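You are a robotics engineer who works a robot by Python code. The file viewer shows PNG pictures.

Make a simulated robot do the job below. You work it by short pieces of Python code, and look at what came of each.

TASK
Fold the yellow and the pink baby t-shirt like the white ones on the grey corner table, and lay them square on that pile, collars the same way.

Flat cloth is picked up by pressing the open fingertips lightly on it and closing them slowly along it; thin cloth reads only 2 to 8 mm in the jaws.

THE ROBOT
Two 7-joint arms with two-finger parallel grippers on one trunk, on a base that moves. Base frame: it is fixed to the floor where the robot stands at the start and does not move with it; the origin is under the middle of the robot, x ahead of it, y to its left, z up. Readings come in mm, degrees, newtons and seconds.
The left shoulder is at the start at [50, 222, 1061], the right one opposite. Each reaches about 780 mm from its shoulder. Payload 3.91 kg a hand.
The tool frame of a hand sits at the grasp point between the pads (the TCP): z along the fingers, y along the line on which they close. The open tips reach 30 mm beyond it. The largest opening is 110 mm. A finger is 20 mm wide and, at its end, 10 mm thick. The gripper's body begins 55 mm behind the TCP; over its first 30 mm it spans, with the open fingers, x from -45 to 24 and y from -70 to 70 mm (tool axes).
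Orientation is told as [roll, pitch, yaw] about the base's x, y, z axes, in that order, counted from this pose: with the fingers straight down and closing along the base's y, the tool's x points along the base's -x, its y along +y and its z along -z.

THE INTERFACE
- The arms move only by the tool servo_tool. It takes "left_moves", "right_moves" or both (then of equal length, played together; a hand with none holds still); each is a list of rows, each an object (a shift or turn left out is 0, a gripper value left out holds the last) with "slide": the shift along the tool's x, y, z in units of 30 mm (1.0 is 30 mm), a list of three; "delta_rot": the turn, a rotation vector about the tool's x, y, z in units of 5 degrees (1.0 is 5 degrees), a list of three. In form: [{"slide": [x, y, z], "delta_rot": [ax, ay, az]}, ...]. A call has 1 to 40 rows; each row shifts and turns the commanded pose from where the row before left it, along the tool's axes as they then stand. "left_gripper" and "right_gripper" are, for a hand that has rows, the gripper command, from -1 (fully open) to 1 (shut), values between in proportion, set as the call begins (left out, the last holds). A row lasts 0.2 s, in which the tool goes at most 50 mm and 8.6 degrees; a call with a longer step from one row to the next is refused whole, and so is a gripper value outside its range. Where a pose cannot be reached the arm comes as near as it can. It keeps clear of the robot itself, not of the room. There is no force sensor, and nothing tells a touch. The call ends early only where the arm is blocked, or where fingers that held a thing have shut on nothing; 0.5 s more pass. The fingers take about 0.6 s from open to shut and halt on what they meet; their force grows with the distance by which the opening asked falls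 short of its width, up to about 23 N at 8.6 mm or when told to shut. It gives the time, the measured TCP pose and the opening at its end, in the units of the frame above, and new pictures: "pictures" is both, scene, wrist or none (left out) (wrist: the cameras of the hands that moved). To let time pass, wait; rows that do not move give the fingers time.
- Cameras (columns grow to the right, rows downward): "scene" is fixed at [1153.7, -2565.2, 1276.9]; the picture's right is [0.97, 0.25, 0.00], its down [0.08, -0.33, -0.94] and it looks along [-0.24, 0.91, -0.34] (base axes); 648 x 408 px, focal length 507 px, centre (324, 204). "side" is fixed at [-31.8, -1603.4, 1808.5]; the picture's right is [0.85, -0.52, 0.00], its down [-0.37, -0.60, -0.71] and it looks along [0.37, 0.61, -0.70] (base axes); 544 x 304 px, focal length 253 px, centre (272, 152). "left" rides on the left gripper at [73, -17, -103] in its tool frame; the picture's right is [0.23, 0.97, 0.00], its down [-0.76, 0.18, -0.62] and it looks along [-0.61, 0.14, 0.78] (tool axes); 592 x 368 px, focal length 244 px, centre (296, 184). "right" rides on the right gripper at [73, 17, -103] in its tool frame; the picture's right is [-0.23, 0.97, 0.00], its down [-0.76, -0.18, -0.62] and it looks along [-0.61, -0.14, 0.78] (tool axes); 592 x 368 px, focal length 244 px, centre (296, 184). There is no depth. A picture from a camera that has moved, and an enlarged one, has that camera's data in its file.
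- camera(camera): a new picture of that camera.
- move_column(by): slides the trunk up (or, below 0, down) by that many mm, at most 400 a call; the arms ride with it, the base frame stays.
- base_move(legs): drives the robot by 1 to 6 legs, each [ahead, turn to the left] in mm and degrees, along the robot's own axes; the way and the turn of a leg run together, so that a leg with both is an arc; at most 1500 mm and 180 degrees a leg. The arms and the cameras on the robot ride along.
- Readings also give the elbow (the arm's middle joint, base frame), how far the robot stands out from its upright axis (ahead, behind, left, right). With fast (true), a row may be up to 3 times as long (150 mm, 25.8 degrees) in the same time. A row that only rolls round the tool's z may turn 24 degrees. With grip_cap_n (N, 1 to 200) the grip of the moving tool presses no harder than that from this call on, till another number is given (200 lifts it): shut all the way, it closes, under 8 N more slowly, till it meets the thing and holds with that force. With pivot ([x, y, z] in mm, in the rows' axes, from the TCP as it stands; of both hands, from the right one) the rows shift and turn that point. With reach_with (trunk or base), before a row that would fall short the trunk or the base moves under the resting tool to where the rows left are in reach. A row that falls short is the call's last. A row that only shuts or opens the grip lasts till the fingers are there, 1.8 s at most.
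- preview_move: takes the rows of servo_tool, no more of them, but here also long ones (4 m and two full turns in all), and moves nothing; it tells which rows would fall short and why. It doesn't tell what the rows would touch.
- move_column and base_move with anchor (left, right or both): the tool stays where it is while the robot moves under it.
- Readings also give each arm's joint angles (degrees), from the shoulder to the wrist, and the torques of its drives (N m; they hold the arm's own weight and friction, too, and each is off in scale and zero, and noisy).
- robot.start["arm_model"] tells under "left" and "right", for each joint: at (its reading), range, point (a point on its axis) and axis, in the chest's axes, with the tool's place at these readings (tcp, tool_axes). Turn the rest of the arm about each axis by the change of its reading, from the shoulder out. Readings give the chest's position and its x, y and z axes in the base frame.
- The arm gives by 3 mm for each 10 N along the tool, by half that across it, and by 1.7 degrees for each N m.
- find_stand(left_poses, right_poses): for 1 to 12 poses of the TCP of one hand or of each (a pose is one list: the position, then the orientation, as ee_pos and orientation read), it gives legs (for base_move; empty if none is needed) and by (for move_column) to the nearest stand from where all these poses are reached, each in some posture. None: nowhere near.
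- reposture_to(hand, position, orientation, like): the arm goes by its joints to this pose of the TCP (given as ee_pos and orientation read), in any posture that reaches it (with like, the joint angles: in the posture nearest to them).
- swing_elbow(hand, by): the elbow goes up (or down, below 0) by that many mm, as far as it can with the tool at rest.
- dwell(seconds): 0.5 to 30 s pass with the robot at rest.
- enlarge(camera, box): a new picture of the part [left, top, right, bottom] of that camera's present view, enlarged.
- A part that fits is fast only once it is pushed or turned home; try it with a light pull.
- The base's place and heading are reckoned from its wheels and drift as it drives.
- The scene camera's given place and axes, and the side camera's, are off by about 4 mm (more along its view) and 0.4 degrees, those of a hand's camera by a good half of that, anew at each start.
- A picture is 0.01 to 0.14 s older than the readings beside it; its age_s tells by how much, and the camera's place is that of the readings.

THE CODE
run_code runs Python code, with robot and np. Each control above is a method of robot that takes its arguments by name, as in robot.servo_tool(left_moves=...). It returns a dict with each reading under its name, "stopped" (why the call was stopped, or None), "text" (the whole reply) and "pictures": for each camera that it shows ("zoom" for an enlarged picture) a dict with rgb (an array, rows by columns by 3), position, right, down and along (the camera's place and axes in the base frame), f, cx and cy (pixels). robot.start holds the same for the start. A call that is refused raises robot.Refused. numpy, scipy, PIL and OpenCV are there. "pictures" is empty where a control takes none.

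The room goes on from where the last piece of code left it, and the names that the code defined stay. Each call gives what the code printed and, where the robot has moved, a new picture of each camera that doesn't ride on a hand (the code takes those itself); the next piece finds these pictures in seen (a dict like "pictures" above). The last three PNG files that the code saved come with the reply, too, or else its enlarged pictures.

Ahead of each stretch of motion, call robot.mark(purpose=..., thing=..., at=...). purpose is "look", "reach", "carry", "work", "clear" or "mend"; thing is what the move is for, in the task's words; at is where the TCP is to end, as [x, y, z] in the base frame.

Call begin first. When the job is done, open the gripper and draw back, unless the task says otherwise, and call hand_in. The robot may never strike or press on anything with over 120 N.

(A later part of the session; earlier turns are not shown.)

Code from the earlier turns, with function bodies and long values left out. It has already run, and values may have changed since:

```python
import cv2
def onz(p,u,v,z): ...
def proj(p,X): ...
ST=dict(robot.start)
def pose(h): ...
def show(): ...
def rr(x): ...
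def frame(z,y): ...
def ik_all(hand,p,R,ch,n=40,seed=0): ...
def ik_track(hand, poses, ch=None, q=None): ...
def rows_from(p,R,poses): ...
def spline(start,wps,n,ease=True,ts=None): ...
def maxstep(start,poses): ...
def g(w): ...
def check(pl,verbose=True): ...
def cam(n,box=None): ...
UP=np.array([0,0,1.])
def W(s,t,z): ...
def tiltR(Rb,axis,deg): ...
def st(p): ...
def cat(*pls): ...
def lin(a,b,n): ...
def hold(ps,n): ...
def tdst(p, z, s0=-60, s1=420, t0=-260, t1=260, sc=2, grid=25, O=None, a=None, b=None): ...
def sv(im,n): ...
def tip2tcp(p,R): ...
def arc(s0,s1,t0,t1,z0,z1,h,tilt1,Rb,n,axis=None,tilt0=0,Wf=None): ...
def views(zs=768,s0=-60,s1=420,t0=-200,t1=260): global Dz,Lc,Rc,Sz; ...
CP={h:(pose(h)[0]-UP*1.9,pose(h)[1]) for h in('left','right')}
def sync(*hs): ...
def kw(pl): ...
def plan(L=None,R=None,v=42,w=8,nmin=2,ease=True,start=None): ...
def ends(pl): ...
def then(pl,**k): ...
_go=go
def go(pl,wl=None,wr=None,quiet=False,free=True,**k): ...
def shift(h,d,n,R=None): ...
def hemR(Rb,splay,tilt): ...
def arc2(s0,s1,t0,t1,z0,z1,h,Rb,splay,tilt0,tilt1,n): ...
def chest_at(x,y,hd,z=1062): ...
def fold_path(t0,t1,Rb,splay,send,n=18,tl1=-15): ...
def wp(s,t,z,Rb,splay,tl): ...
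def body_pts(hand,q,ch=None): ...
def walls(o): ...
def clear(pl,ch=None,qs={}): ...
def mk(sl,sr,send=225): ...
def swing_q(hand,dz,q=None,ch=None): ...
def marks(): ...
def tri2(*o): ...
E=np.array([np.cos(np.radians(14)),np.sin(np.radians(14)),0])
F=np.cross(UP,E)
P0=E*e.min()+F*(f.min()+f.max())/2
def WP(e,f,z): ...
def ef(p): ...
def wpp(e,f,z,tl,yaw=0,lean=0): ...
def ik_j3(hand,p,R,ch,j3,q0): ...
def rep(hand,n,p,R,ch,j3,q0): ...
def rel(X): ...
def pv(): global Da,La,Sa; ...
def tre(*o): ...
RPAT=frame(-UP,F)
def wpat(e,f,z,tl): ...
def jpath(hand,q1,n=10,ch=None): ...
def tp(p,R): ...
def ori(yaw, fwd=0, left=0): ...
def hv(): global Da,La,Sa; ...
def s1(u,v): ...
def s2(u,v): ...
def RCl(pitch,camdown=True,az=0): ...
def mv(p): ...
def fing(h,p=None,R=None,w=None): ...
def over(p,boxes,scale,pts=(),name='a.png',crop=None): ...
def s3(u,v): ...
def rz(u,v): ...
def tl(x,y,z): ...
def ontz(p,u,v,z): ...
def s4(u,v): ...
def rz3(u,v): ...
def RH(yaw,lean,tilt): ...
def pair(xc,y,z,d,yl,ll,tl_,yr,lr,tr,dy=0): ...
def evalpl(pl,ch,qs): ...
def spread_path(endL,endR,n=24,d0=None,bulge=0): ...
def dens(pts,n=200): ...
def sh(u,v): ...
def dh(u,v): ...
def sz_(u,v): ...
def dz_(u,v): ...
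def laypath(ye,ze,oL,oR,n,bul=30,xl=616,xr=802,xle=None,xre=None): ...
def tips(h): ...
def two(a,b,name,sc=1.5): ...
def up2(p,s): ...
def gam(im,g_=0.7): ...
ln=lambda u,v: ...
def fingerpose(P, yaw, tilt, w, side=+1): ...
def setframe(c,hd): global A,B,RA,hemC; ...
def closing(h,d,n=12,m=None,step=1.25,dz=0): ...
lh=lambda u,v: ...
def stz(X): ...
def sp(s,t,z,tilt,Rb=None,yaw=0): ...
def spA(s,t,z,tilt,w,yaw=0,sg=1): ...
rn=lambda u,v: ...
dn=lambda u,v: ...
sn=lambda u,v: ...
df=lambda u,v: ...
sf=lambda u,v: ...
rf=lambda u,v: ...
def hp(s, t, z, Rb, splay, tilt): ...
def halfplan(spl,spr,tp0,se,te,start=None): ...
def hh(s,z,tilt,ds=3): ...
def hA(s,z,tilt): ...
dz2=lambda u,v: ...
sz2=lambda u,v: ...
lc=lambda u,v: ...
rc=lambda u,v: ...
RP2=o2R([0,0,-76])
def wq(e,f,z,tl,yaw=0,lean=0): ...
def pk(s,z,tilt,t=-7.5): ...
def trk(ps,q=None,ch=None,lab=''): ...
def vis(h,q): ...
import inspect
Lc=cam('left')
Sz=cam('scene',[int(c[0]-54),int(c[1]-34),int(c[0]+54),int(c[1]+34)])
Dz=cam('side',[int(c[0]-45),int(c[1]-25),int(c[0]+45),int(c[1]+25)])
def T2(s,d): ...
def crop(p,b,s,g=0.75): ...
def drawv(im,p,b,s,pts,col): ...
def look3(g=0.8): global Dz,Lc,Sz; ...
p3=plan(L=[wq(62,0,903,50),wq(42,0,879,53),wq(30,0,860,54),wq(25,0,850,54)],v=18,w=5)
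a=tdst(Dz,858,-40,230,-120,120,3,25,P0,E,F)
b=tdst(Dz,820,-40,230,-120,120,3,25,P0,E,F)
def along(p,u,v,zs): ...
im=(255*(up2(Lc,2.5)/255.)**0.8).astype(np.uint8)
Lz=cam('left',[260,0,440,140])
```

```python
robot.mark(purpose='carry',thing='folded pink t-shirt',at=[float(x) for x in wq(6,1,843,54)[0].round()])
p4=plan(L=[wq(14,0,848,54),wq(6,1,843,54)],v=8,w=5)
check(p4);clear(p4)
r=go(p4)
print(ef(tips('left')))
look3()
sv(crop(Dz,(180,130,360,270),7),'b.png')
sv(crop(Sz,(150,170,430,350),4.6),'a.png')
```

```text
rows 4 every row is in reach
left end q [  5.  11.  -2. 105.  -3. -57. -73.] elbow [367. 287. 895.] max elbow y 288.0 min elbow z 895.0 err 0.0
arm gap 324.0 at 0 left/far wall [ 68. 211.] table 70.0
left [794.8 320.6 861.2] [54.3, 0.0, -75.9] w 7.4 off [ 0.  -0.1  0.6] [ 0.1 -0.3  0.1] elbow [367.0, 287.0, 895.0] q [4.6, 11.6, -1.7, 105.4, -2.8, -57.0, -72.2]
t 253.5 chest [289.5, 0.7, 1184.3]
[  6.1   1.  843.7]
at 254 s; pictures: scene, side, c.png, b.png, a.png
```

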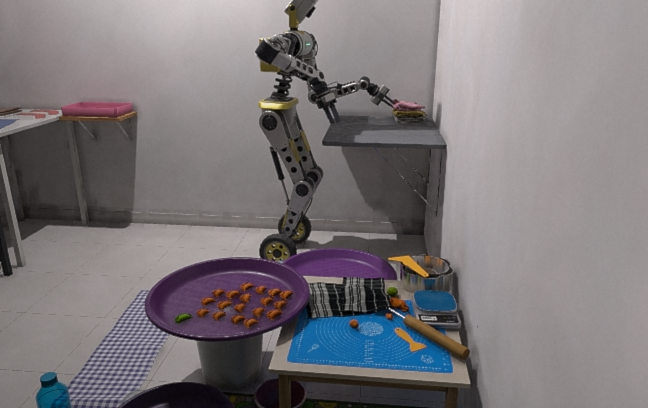

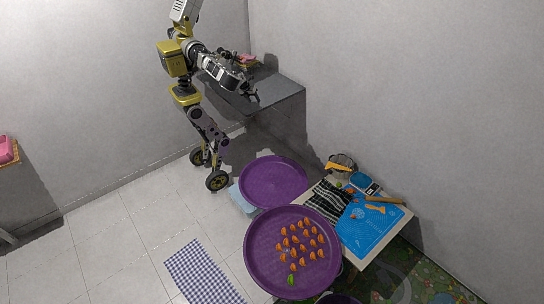

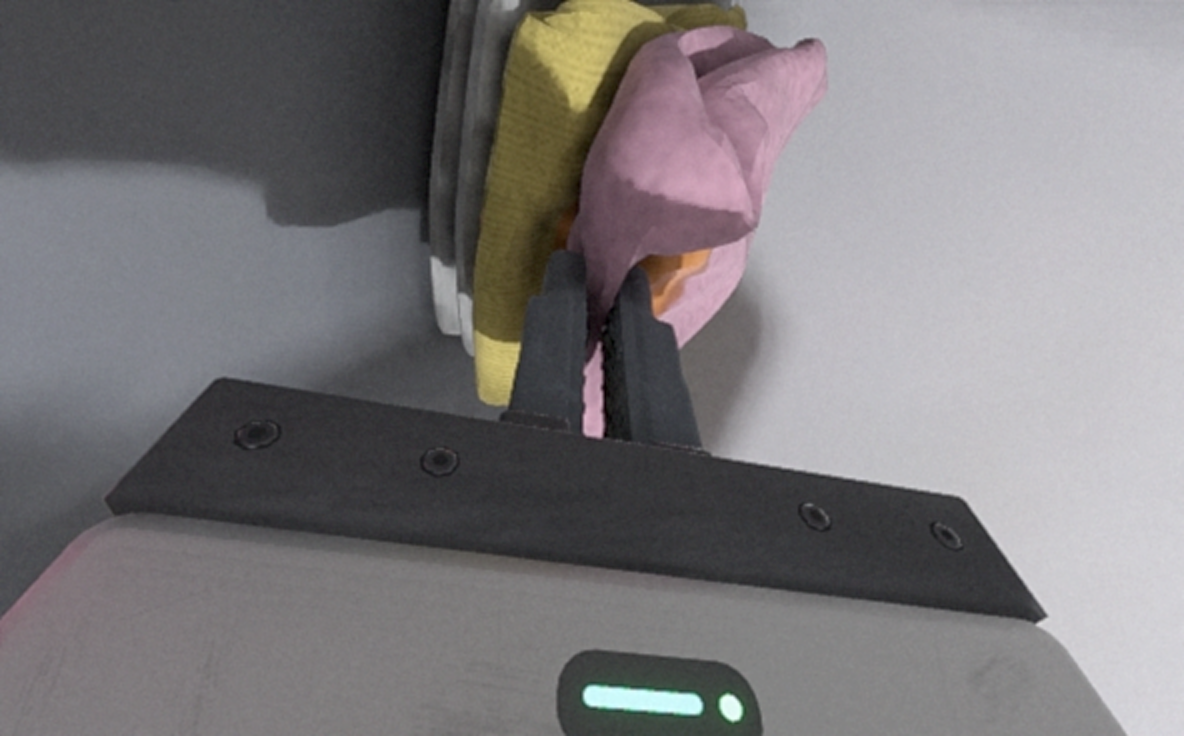

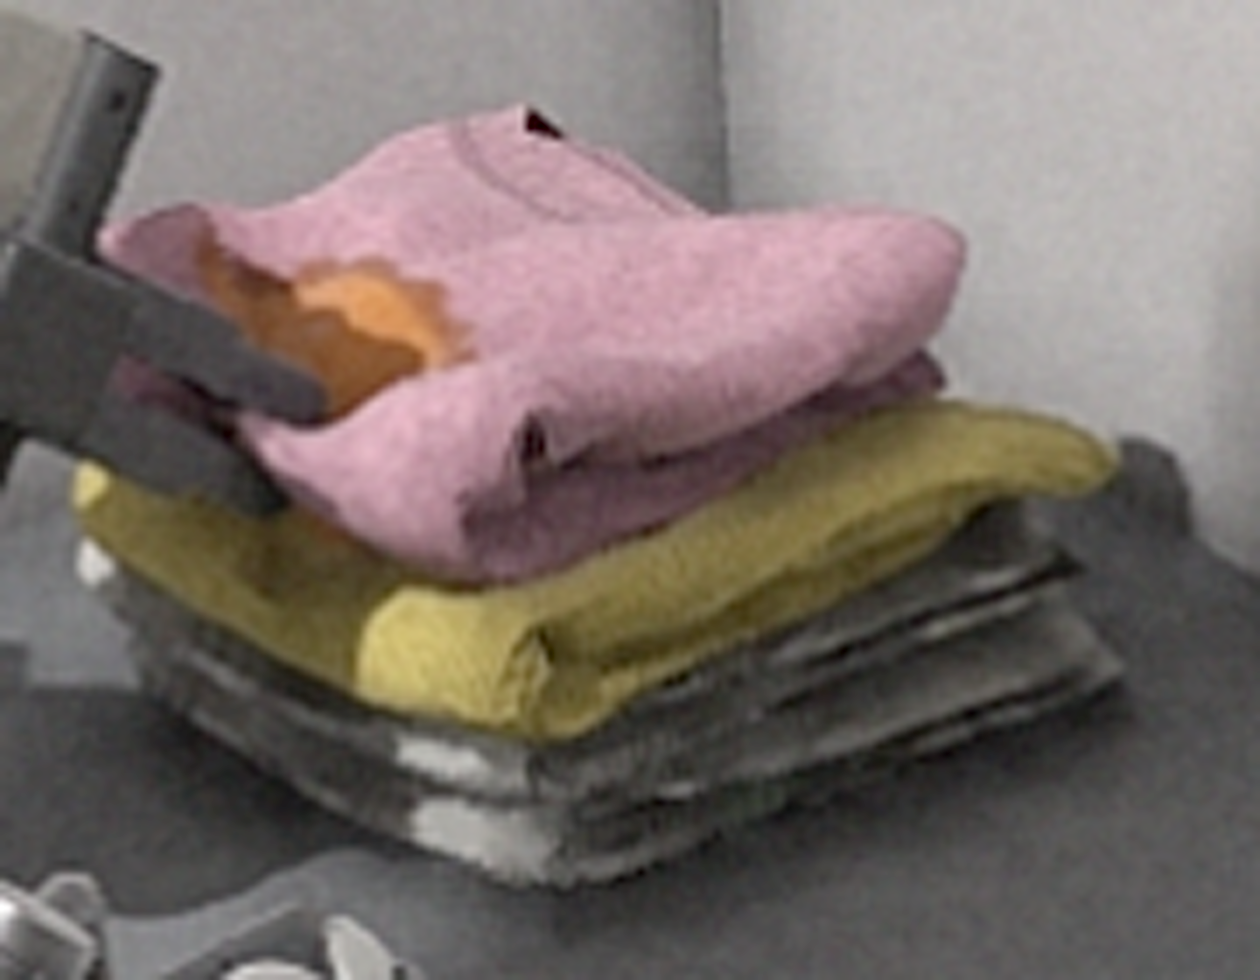

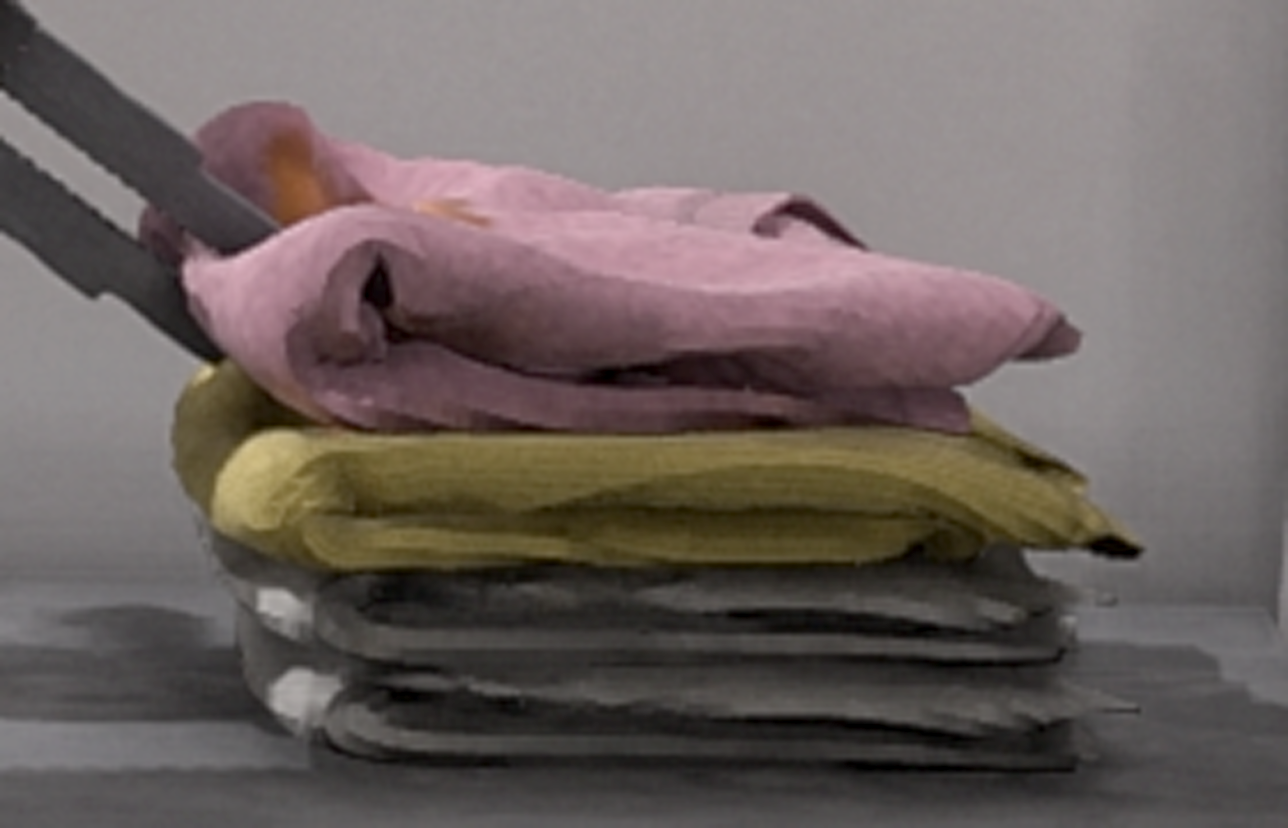

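```python
end=wq(-45,-8,935,42)
robot.mark(purpose='clear',thing='folded pink t-shirt',at=[float(x) for x in end[0].round()])
a=[wq(5,1,843.5,54),wq(3,1,844,54),wq(-3,1,845,54)]
pl={'left':a+plan(L=[wq(-25,0,850,54),wq(-45,-3,872,52),wq(-50,-6,905,47),end],v=20,w=5,start={'left':a[-1]})['left']}
check(pl);clear(pl)
r=go(pl,wl=32,grip_cap_n=200)
print(ef(tips('left')))
look3()
sv(crop(Dz,(180,130,360,270),7),'b.png')
sv(crop(Sz,(150,170,430,350),4.6),'a.png')
```

```text
rows 11 every row is in reach
left end q [ 14.  12.  -1. 123.   3. -95. -75.] elbow [414. 292. 907.] max elbow y 292.0 min elbow z 892.0 err 0.0
arm gap 324.0 at 0 left/far wall [ 66. 228.] table 70.0
left [750.9 300.9 957.2] [42.0, 0.0, -76.3] w 32.4 off [-0.6  0.3 -0.1] [-0.  -0.  -0.3] elbow [412.0, 295.0, 908.0] q [13.9, 12.6, -1.3, 122.7, 3.6, -95.1, -74.8]
t 257.2 chest [289.5, 0.7, 1185.0]
[-45.5  -7.7 934.9]
at 257 s; pictures: scene, side, c.png, b.png, a.png
```

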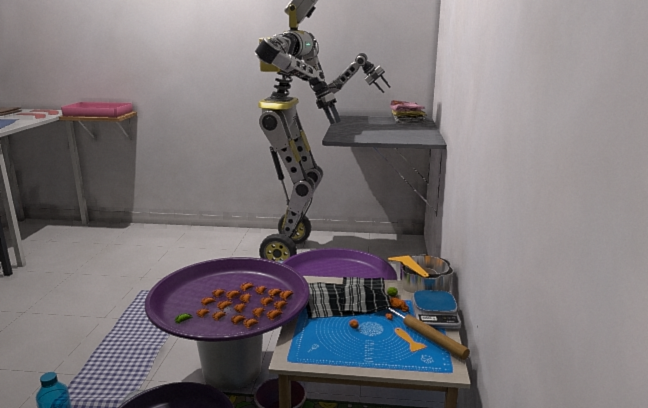

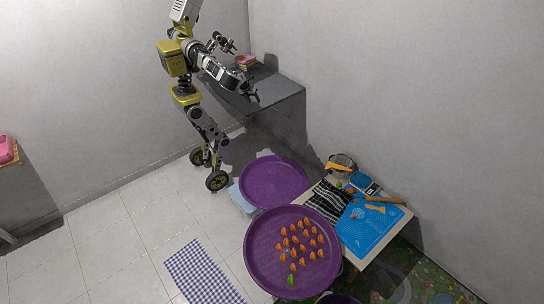

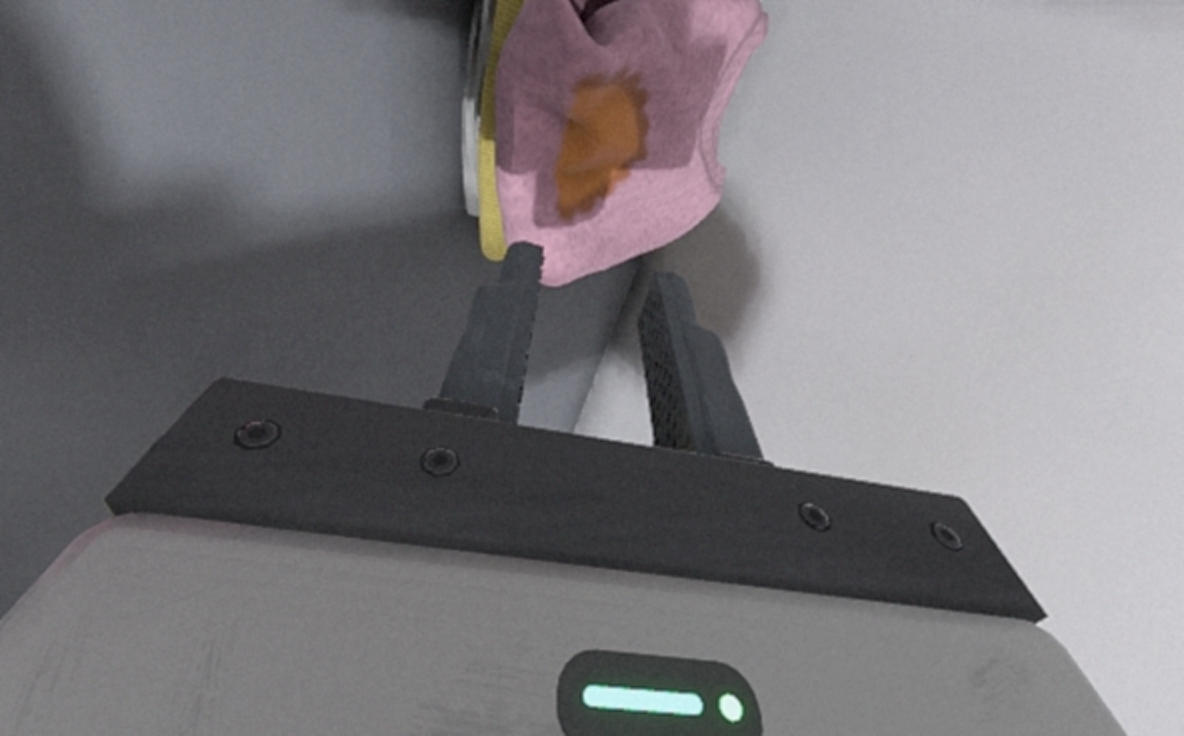

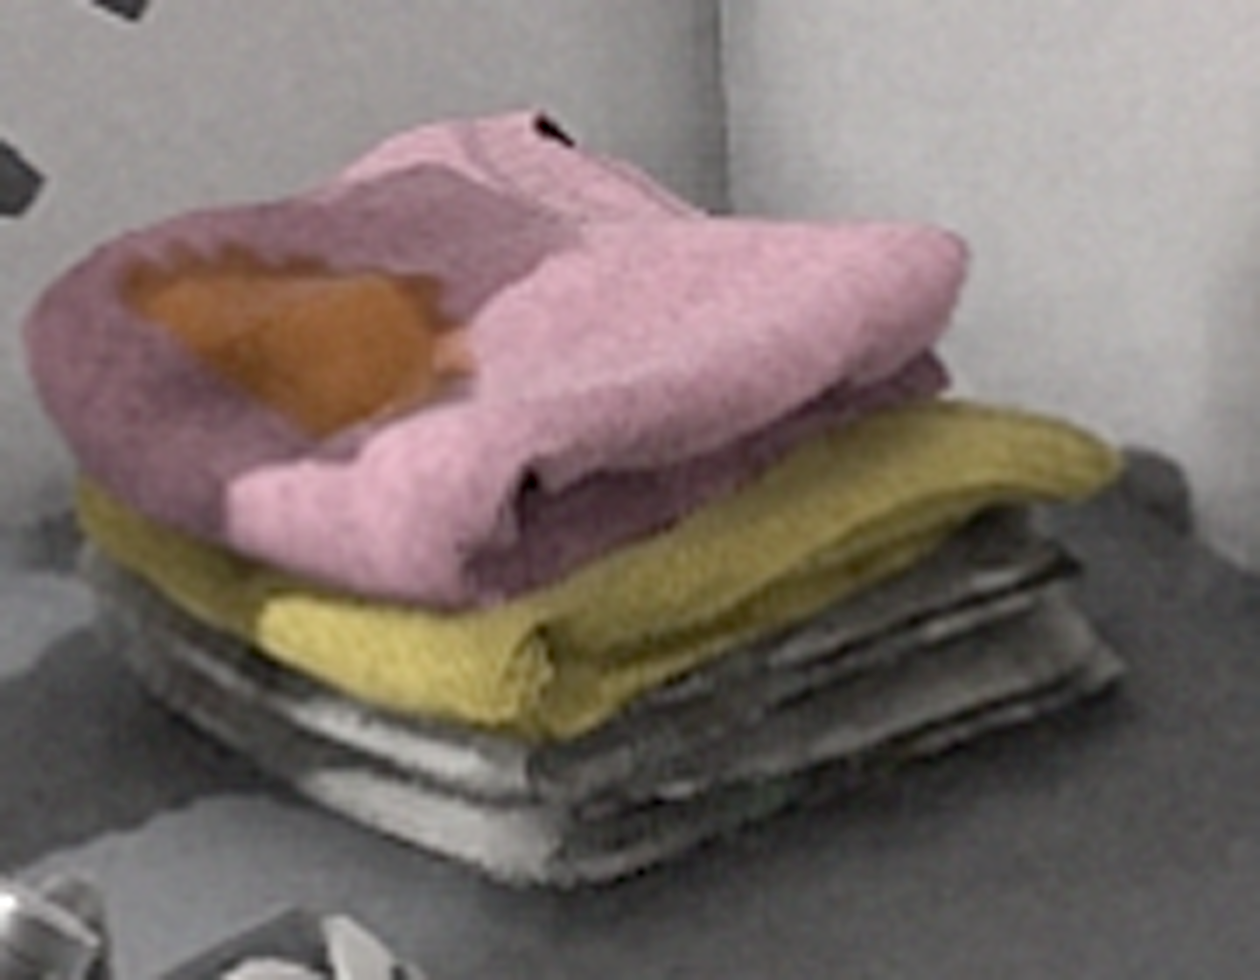

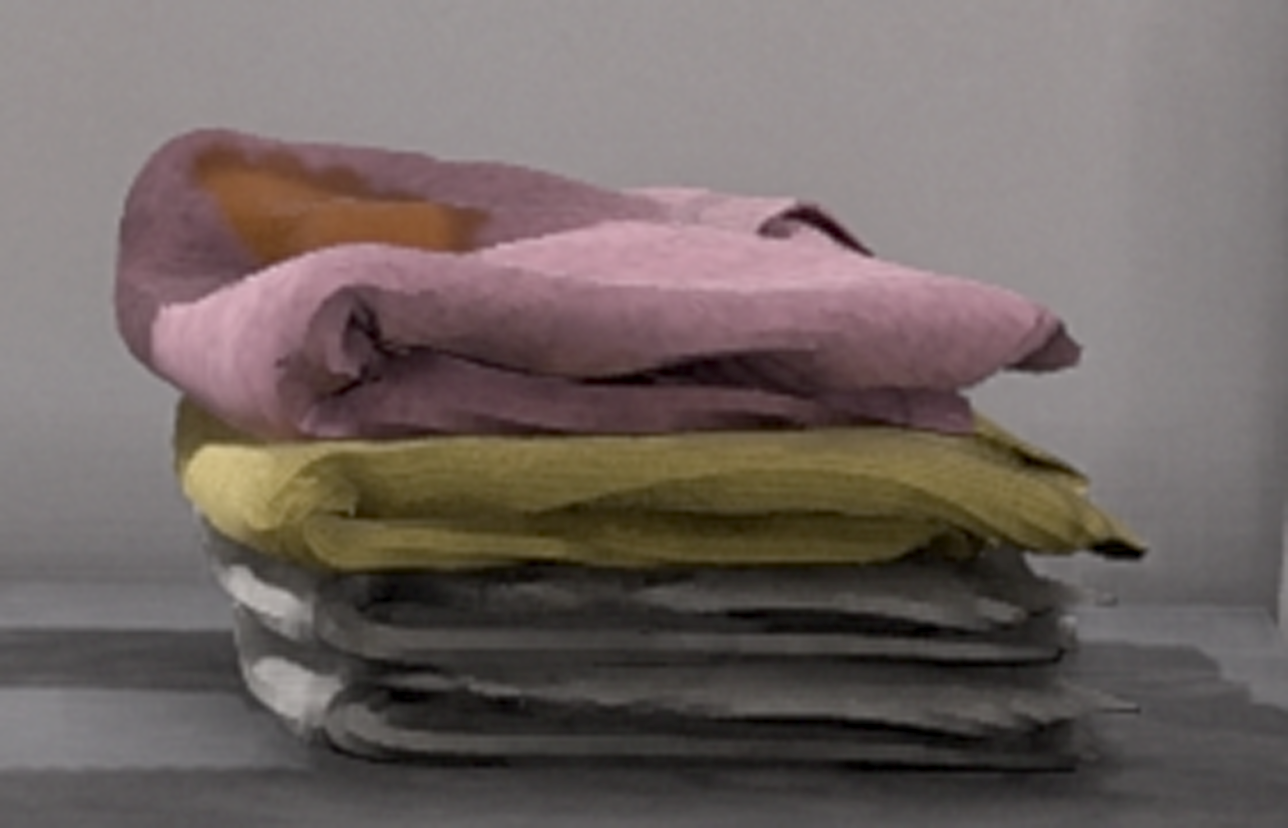

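```python
def Sp(u,v): return (Sz,150+u/4.6,170+v/4.6)
def Dp(u,v): return (Dz,180+u/7,130+v/7)
def Lp(u,v): return (Lc,u/2,v/2)
print('collar left pt',tre(Sp(800,202),Dp(540,115),Lp(762,15)))
print('collar right pt',tre(Sp(1075,340),Dp(965,255),Lp(722,185)))
print('nose right hole top',tre(Sp(355,295),Dp(528,475),Lp(555,283)))
print('hem right',tre(Sp(972,430),Dp(948,390)))
print('print left',tre(Sp(200,160),Dp(122,275),Lp(575,85)))
print('print top',tre(Sp(485,215),Dp(455,325),Lp(645,120)))
print('print right',tre(Dp(320,435),Lp(565,215)))
Lz=cam('left',[200,0,420,160]);sv((255*(up2(Lz,2)/255.)**0.8).astype(np.uint8),'a.png')
a=tdst(Lc,855,-40,230,-120,120,3,25,P0,E,F);b=tdst(Dz,855,-40,230,-120,120,3,25,P0,E,F)
sv(np.hstack([a,b]),'b.png')
print(ef(Lc['position']))
```

```text
collar left pt (array([129.6,  65.9, 853.3]), [3.5, 5.1, 3.9])
collar right pt (array([169.7, -27.4, 841. ]), [1.2, 1.6, 1.0])
nose right hole top (array([ 17.1, -66.4, 855.4]), [0.6, 0.4, 0.4])
hem right (array([144.6, -50.3, 826.6]), [0.5, 0.5])
print left (array([ -3.7,  31.8, 869.3]), [1.2, 2.3, 2.6])
print top (array([ 57.2,  12. , 854. ]), [7.4, 8.4, 4.5])
print right (array([  4.2, -23. , 858.2]), [5.2, 5.2])
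[-146.    63.8 1022.6]
at 257 s; pictures: a.png, b.png
```

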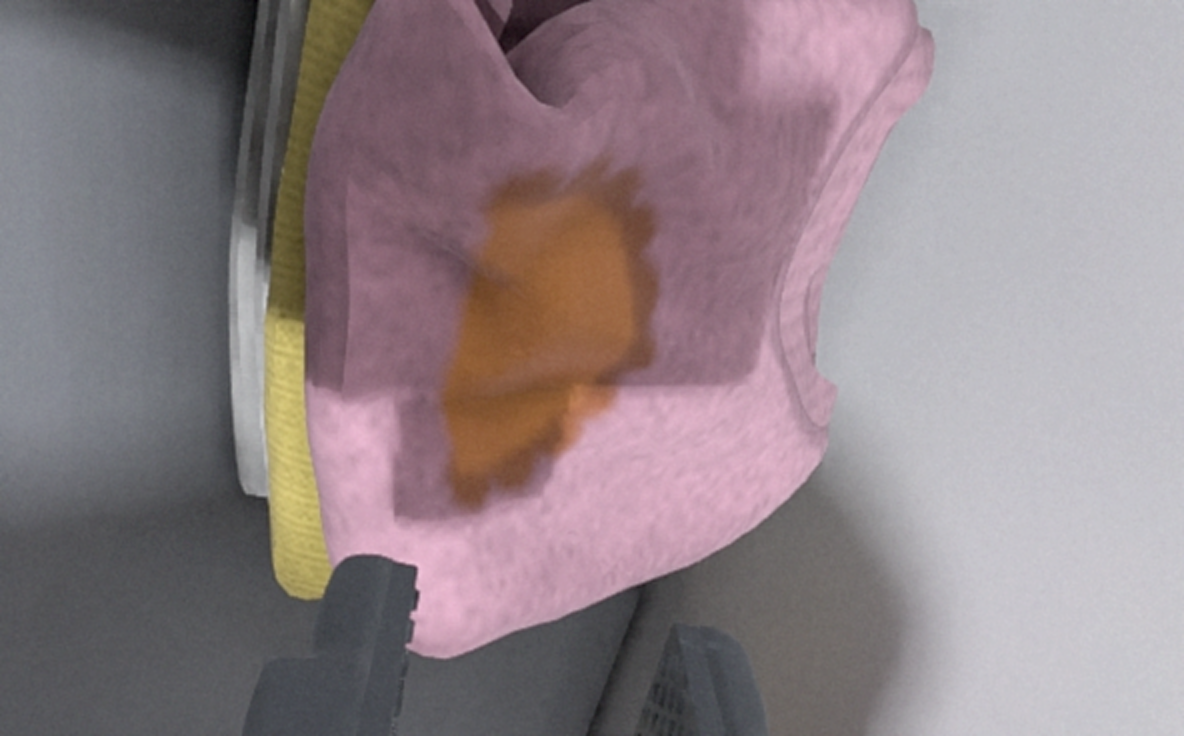

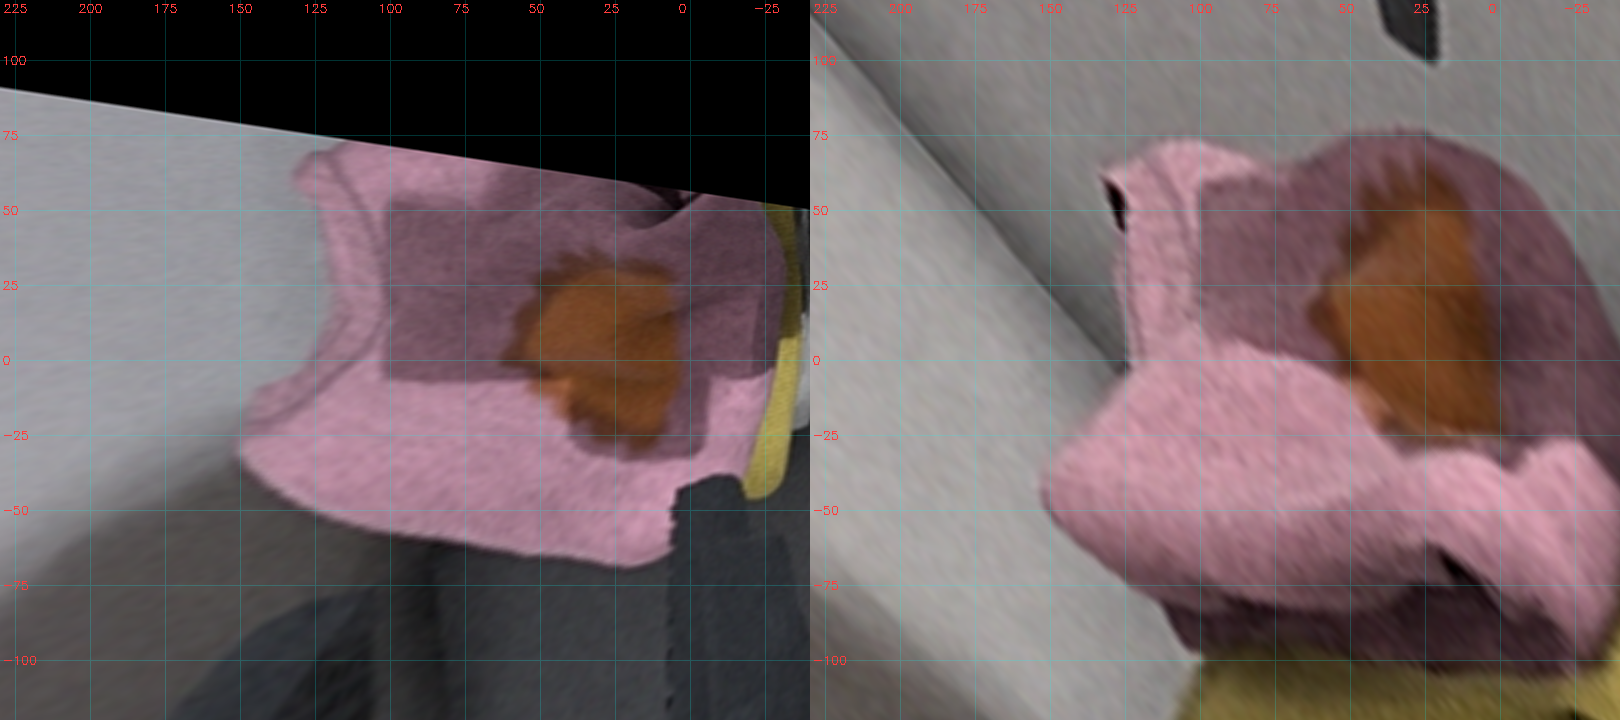

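```python
M=np.array([E,F,UP])
print('RPAT',(M@RPAT).round(2));print('RP2',(M@RP2).round(2));print('now',(M@CP['left'][1]).round(2))
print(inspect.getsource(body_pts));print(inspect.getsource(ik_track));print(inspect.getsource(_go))
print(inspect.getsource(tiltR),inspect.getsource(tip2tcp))
for k,v in ST.items(): print(k,v) if k not in('pictures','text') else None
```

```text
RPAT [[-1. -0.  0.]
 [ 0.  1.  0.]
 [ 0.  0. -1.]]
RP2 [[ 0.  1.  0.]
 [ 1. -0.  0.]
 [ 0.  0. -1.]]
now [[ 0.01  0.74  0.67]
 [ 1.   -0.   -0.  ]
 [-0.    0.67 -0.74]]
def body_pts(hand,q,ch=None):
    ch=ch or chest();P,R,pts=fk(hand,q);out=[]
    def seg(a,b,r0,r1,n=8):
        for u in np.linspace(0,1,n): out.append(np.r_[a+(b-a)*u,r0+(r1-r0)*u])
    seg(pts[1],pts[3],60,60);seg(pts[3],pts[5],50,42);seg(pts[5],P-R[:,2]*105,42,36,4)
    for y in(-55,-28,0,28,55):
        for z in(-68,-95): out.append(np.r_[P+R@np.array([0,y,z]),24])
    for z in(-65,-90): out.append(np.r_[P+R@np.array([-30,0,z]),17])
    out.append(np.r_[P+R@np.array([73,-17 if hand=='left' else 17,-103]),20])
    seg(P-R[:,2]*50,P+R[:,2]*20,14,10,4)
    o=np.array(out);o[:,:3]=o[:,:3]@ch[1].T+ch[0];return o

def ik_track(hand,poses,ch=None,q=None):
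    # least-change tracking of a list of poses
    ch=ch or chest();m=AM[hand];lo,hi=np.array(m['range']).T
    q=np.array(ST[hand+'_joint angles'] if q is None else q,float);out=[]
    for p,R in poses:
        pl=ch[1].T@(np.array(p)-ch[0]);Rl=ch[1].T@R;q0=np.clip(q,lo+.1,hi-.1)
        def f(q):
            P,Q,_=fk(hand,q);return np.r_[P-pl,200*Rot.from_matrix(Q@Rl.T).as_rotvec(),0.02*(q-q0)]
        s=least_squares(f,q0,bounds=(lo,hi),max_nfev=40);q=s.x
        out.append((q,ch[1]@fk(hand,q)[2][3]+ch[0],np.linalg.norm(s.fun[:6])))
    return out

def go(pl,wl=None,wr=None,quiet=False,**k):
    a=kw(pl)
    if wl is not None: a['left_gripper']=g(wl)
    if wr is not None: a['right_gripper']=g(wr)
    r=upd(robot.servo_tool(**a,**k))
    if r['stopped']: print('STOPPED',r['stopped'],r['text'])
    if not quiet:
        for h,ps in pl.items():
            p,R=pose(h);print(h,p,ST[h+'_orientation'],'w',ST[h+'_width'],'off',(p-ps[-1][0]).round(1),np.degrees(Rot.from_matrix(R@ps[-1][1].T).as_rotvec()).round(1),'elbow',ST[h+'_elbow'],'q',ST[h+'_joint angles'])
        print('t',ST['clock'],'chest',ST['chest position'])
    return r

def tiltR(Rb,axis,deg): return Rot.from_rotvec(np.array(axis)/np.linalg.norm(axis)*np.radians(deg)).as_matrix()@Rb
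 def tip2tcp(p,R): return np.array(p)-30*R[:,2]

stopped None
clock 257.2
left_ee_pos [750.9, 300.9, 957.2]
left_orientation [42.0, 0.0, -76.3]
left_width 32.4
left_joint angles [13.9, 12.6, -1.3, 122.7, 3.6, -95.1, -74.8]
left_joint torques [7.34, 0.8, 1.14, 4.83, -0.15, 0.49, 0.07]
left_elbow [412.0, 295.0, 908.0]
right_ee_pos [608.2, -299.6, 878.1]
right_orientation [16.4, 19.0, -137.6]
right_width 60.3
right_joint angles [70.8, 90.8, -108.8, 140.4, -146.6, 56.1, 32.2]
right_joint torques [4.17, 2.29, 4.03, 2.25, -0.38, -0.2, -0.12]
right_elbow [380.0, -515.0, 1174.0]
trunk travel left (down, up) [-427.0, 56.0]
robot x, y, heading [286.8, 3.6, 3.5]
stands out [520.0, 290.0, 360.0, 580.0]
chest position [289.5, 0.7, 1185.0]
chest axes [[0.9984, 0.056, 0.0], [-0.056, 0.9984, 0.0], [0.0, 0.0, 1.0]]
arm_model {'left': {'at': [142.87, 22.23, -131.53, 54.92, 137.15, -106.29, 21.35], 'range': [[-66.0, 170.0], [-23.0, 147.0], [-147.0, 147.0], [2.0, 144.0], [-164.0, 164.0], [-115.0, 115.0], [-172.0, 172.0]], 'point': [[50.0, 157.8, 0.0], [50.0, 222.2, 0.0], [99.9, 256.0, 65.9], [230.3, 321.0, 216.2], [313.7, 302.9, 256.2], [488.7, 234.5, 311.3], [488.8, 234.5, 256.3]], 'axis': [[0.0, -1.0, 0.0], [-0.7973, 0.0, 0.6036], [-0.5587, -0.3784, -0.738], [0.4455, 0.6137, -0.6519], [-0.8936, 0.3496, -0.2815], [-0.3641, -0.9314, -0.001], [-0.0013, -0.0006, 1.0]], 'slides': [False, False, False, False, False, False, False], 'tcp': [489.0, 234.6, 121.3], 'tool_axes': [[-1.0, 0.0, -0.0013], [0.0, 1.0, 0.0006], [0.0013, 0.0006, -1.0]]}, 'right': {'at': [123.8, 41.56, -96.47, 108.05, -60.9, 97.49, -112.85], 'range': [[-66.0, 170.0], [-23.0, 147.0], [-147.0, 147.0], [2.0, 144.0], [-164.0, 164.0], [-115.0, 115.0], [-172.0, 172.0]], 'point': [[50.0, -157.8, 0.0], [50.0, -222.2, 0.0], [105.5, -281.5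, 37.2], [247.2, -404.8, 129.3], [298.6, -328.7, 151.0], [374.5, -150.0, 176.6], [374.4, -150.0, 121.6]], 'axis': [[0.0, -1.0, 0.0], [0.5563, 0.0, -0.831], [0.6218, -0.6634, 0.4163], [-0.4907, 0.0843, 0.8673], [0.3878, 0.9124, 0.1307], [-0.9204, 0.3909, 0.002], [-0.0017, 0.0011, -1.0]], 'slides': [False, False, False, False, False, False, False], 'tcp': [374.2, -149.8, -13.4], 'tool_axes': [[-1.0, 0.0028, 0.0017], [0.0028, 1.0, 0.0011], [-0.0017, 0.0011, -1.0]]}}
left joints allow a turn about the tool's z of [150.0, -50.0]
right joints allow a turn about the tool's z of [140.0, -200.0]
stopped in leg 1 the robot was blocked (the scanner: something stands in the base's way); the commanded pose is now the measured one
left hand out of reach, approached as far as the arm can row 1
at 257 s; pictures: none, as the robot has not moved
```

```python
sync()
for tl in (10,15,20,25,30):
    a=wpat(30,10,915,tl)
    pl=plan(L=[a],v=30,w=8)
    q=trk(pl['left'],lab=f'tl{tl} n{len(pl["left"])}')
    ps=lin(a,wpat(20,10,850,tl),6)+lin(wpat(20,10,850,tl),wpat(130,0,845,tl),8)
    trk(ps,q,lab='    stroke')
```

```text
tl10 n15 err 0.0 walls [ 65. 176.] at [14 14] low 848 maxdq 5.0 q end [  49.   -4.   22.   75.  -20. -110.  -11.] elbow [ 565.  225. 1006.]
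    stroke err 9.9 walls [65. 85.] at [12 13] low 918 maxdq 20.0 q end [ 74.   7.  21.   8. -18. -70.   1.] elbow [ 612.  285. 1122.]
tl15 n15 err 0.0 walls [ 66. 184.] at [14 14] low 848 maxdq 5.0 q end [  46.   -6.   22.   81.  -19. -107.  -12.] elbow [554. 217. 992.]
    stroke err 0.0 walls [66. 84.] at [13 13] low 905 maxdq 14.0 q end [ 67.   4.  22.  22. -19. -73.  -1.] elbow [ 605.  272. 1088.]
tl20 n15 err 0.0 walls [ 67. 193.] at [14 14] low 848 maxdq 5.0 q end [  43.   -7.   22.   86.  -18. -104.  -13.] elbow [543. 209. 979.]
    stroke err 0.0 walls [67. 92.] at [13 13] low 894 maxdq 9.0 q end [ 59.   1.  23.  38. -18. -75.  -4.] elbow [ 590.  253. 1046.]
tl25 n15 err 0.0 walls [ 68. 200.] at [14 14] low 848 maxdq 5.0 q end [  39.   -8.   22.   91.  -18. -100.  -14.] elbow [530. 201. 968.]
    stroke err 0.0 walls [68. 99.] at [13 13] low 884 maxdq 7.0 q end [ 53.  -1.  23.  48. -17. -73.  -6.] elbow [ 576.  242. 1021.]
tl30 n15 err 0.0 walls [ 68. 201.] at [14 14] low 847 maxdq 5.0 q end [ 36. -10.  22.  96. -17. -96. -14.] elbow [517. 192. 957.]
    stroke err 0.0 walls [ 68. 100.] at [13 13] low 876 maxdq 6.0 q end [ 49.  -3.  24.  56. -16. -71.  -7.] elbow [ 562.  232. 1002.]
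at 257 s; pictures: none, as the robot has not moved
```

```python
a=wpat(22,12,915,18)
robot.mark(purpose='reach',thing='pink t-shirt (raised fold)',at=[float(x) for x in a[0].round()])
pl=plan(L=[a],v=30,w=8.4)
check(pl);clear(pl)
r=go(pl,wl=60)
look3()
print(ef(Lc['position']))
sv(tdst(Lc,850,-50,230,-120,120,4,25,P0,E,F),'b.png')
```

```text
rows 14 every row is in reach
left end q [  43.   -7.   22.   87.  -19. -106.  -13.] elbow [543. 210. 980.] max elbow y 288.0 min elbow z 908.0 err 0.0
arm gap 323.0 at 13 left/far wall [ 65. 198.] table 86.0
left [823.  338.4 943.1] [-0.1, -17.8, 14.1] w 60.5 off [ 0.8 -0.4 -0.4] [-0.1  0.2  0.1] elbow [544.0, 209.0, 981.0] q [43.0, -6.9, 22.2, 86.3, -19.1, -106.1, -13.1]
t 260.5 chest [289.4, 0.7, 1184.7]
[ -85.7   -7.  1019.4]
at 260 s; pictures: scene, side, a.png, c.png, b.png
```

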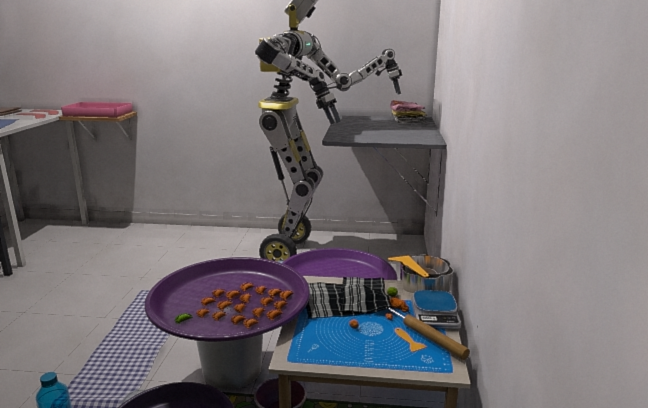

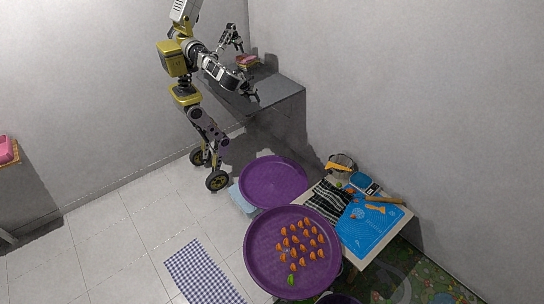

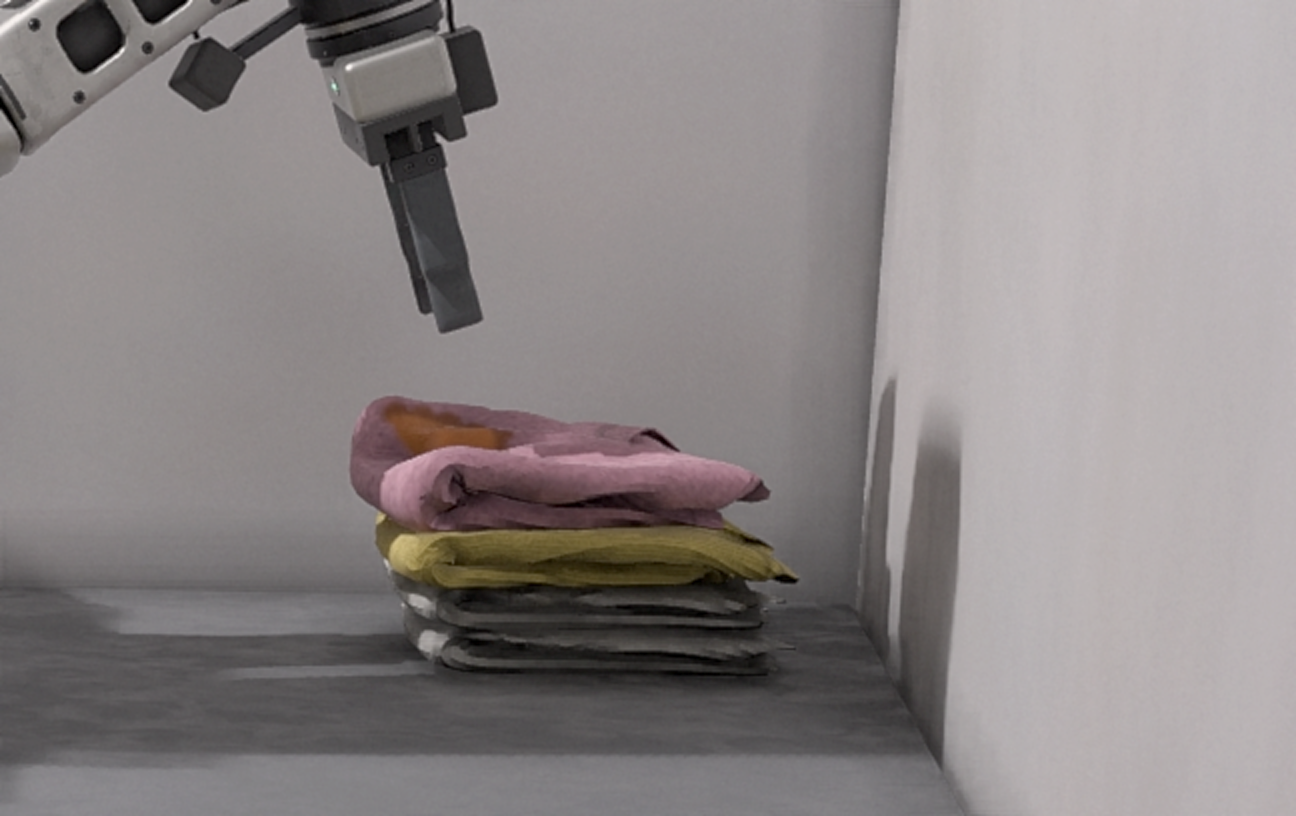

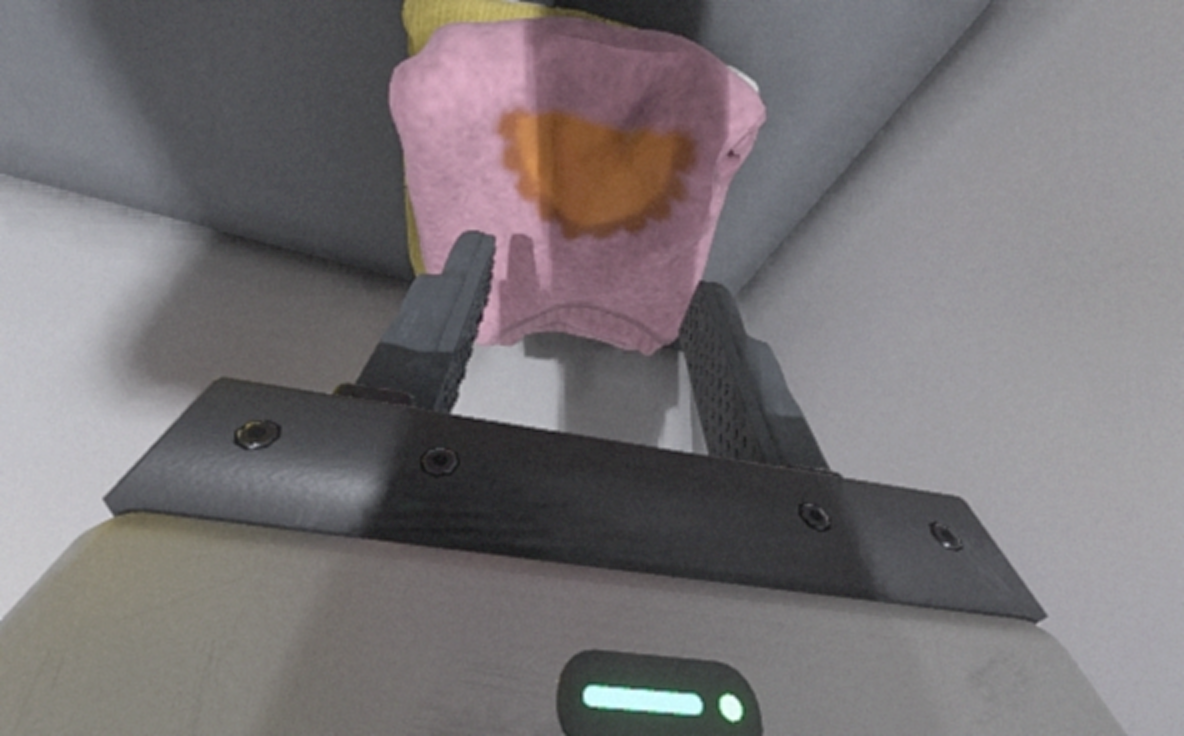

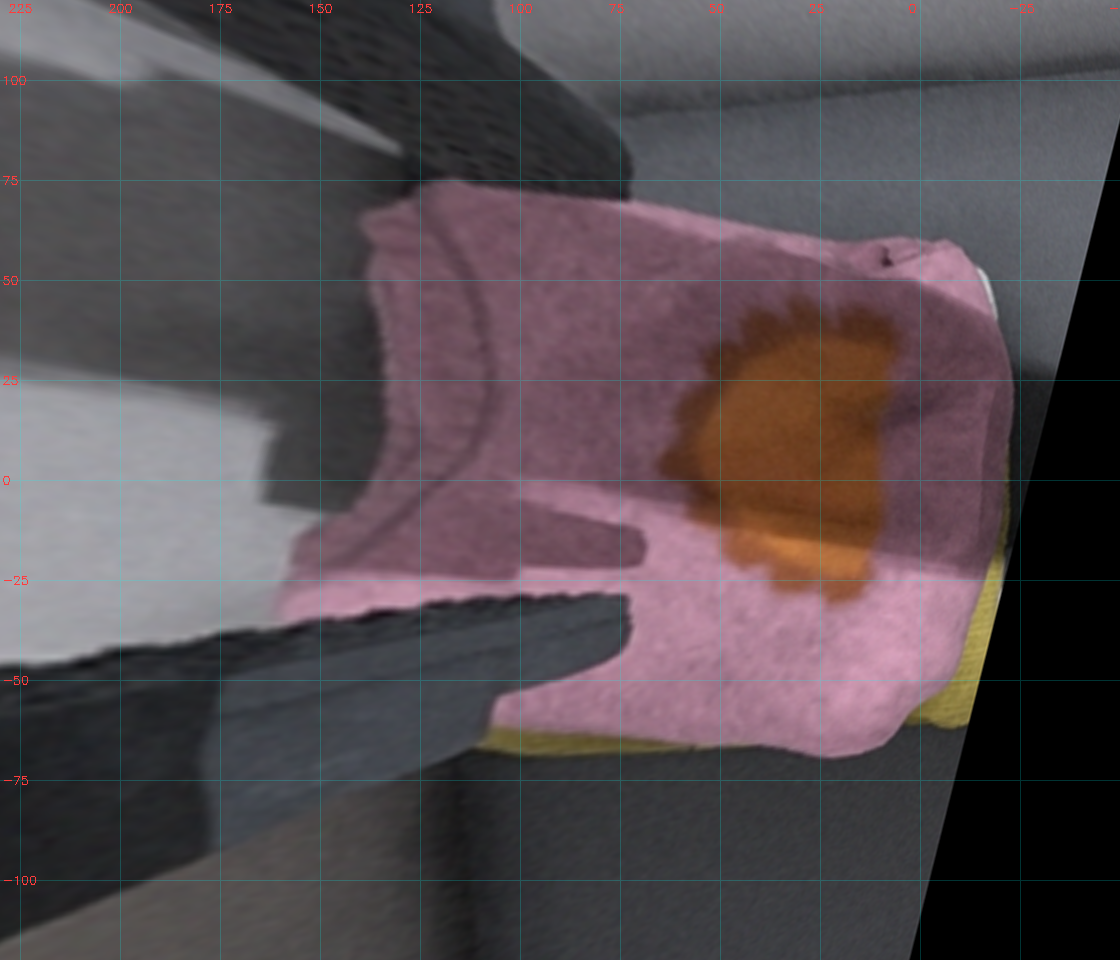

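```python
def wp2(e,f,z,tl,yaw=0,lean=0):
    R=tiltR(tiltR(tiltR(RPAT,F,-tl),E,lean),UP,yaw);return (tip2tcp(WP(e,f,z),R),R)
c0=wp2(86,10,845,20,4)
robot.mark(purpose='reach',thing='pink t-shirt (collar half)',at=[float(x) for x in c0[0].round()])
pl=plan(L=[wp2(62,11,902,19,2),wp2(83,10,875,20,4),c0],v=20,w=8)
check(pl);clear(pl)
r=go(pl,wl=70)
look3()
sv(crop(Dz,(180,130,360,270),7),'b.png')
sv(crop(Sz,(150,170,430,350),4.6),'a.png')
```

```text
rows 7 every row is in reach
left end q [ 47.  -4.  24.  62. -19. -85.  -5.] elbow [559. 227. 997.] max elbow y 227.0 min elbow z 985.0 err 0.0
arm gap 323.0 at 0 left/far wall [ 64. 137.] table 139.0
left [883.9 352.  873.9] [0.1, -20.1, 18.1] w 70.4 off [-0.1  0.6  0.7] [ 0.1 -0.1  0.1] elbow [558.0, 228.0, 997.0] q [47.3, -3.5, 23.7, 61.7, -18.6, -84.9, -4.5]
t 262.3 chest [289.4, 0.7, 1184.8]
at 263 s; pictures: scene, side, c.png, b.png, a.png
```

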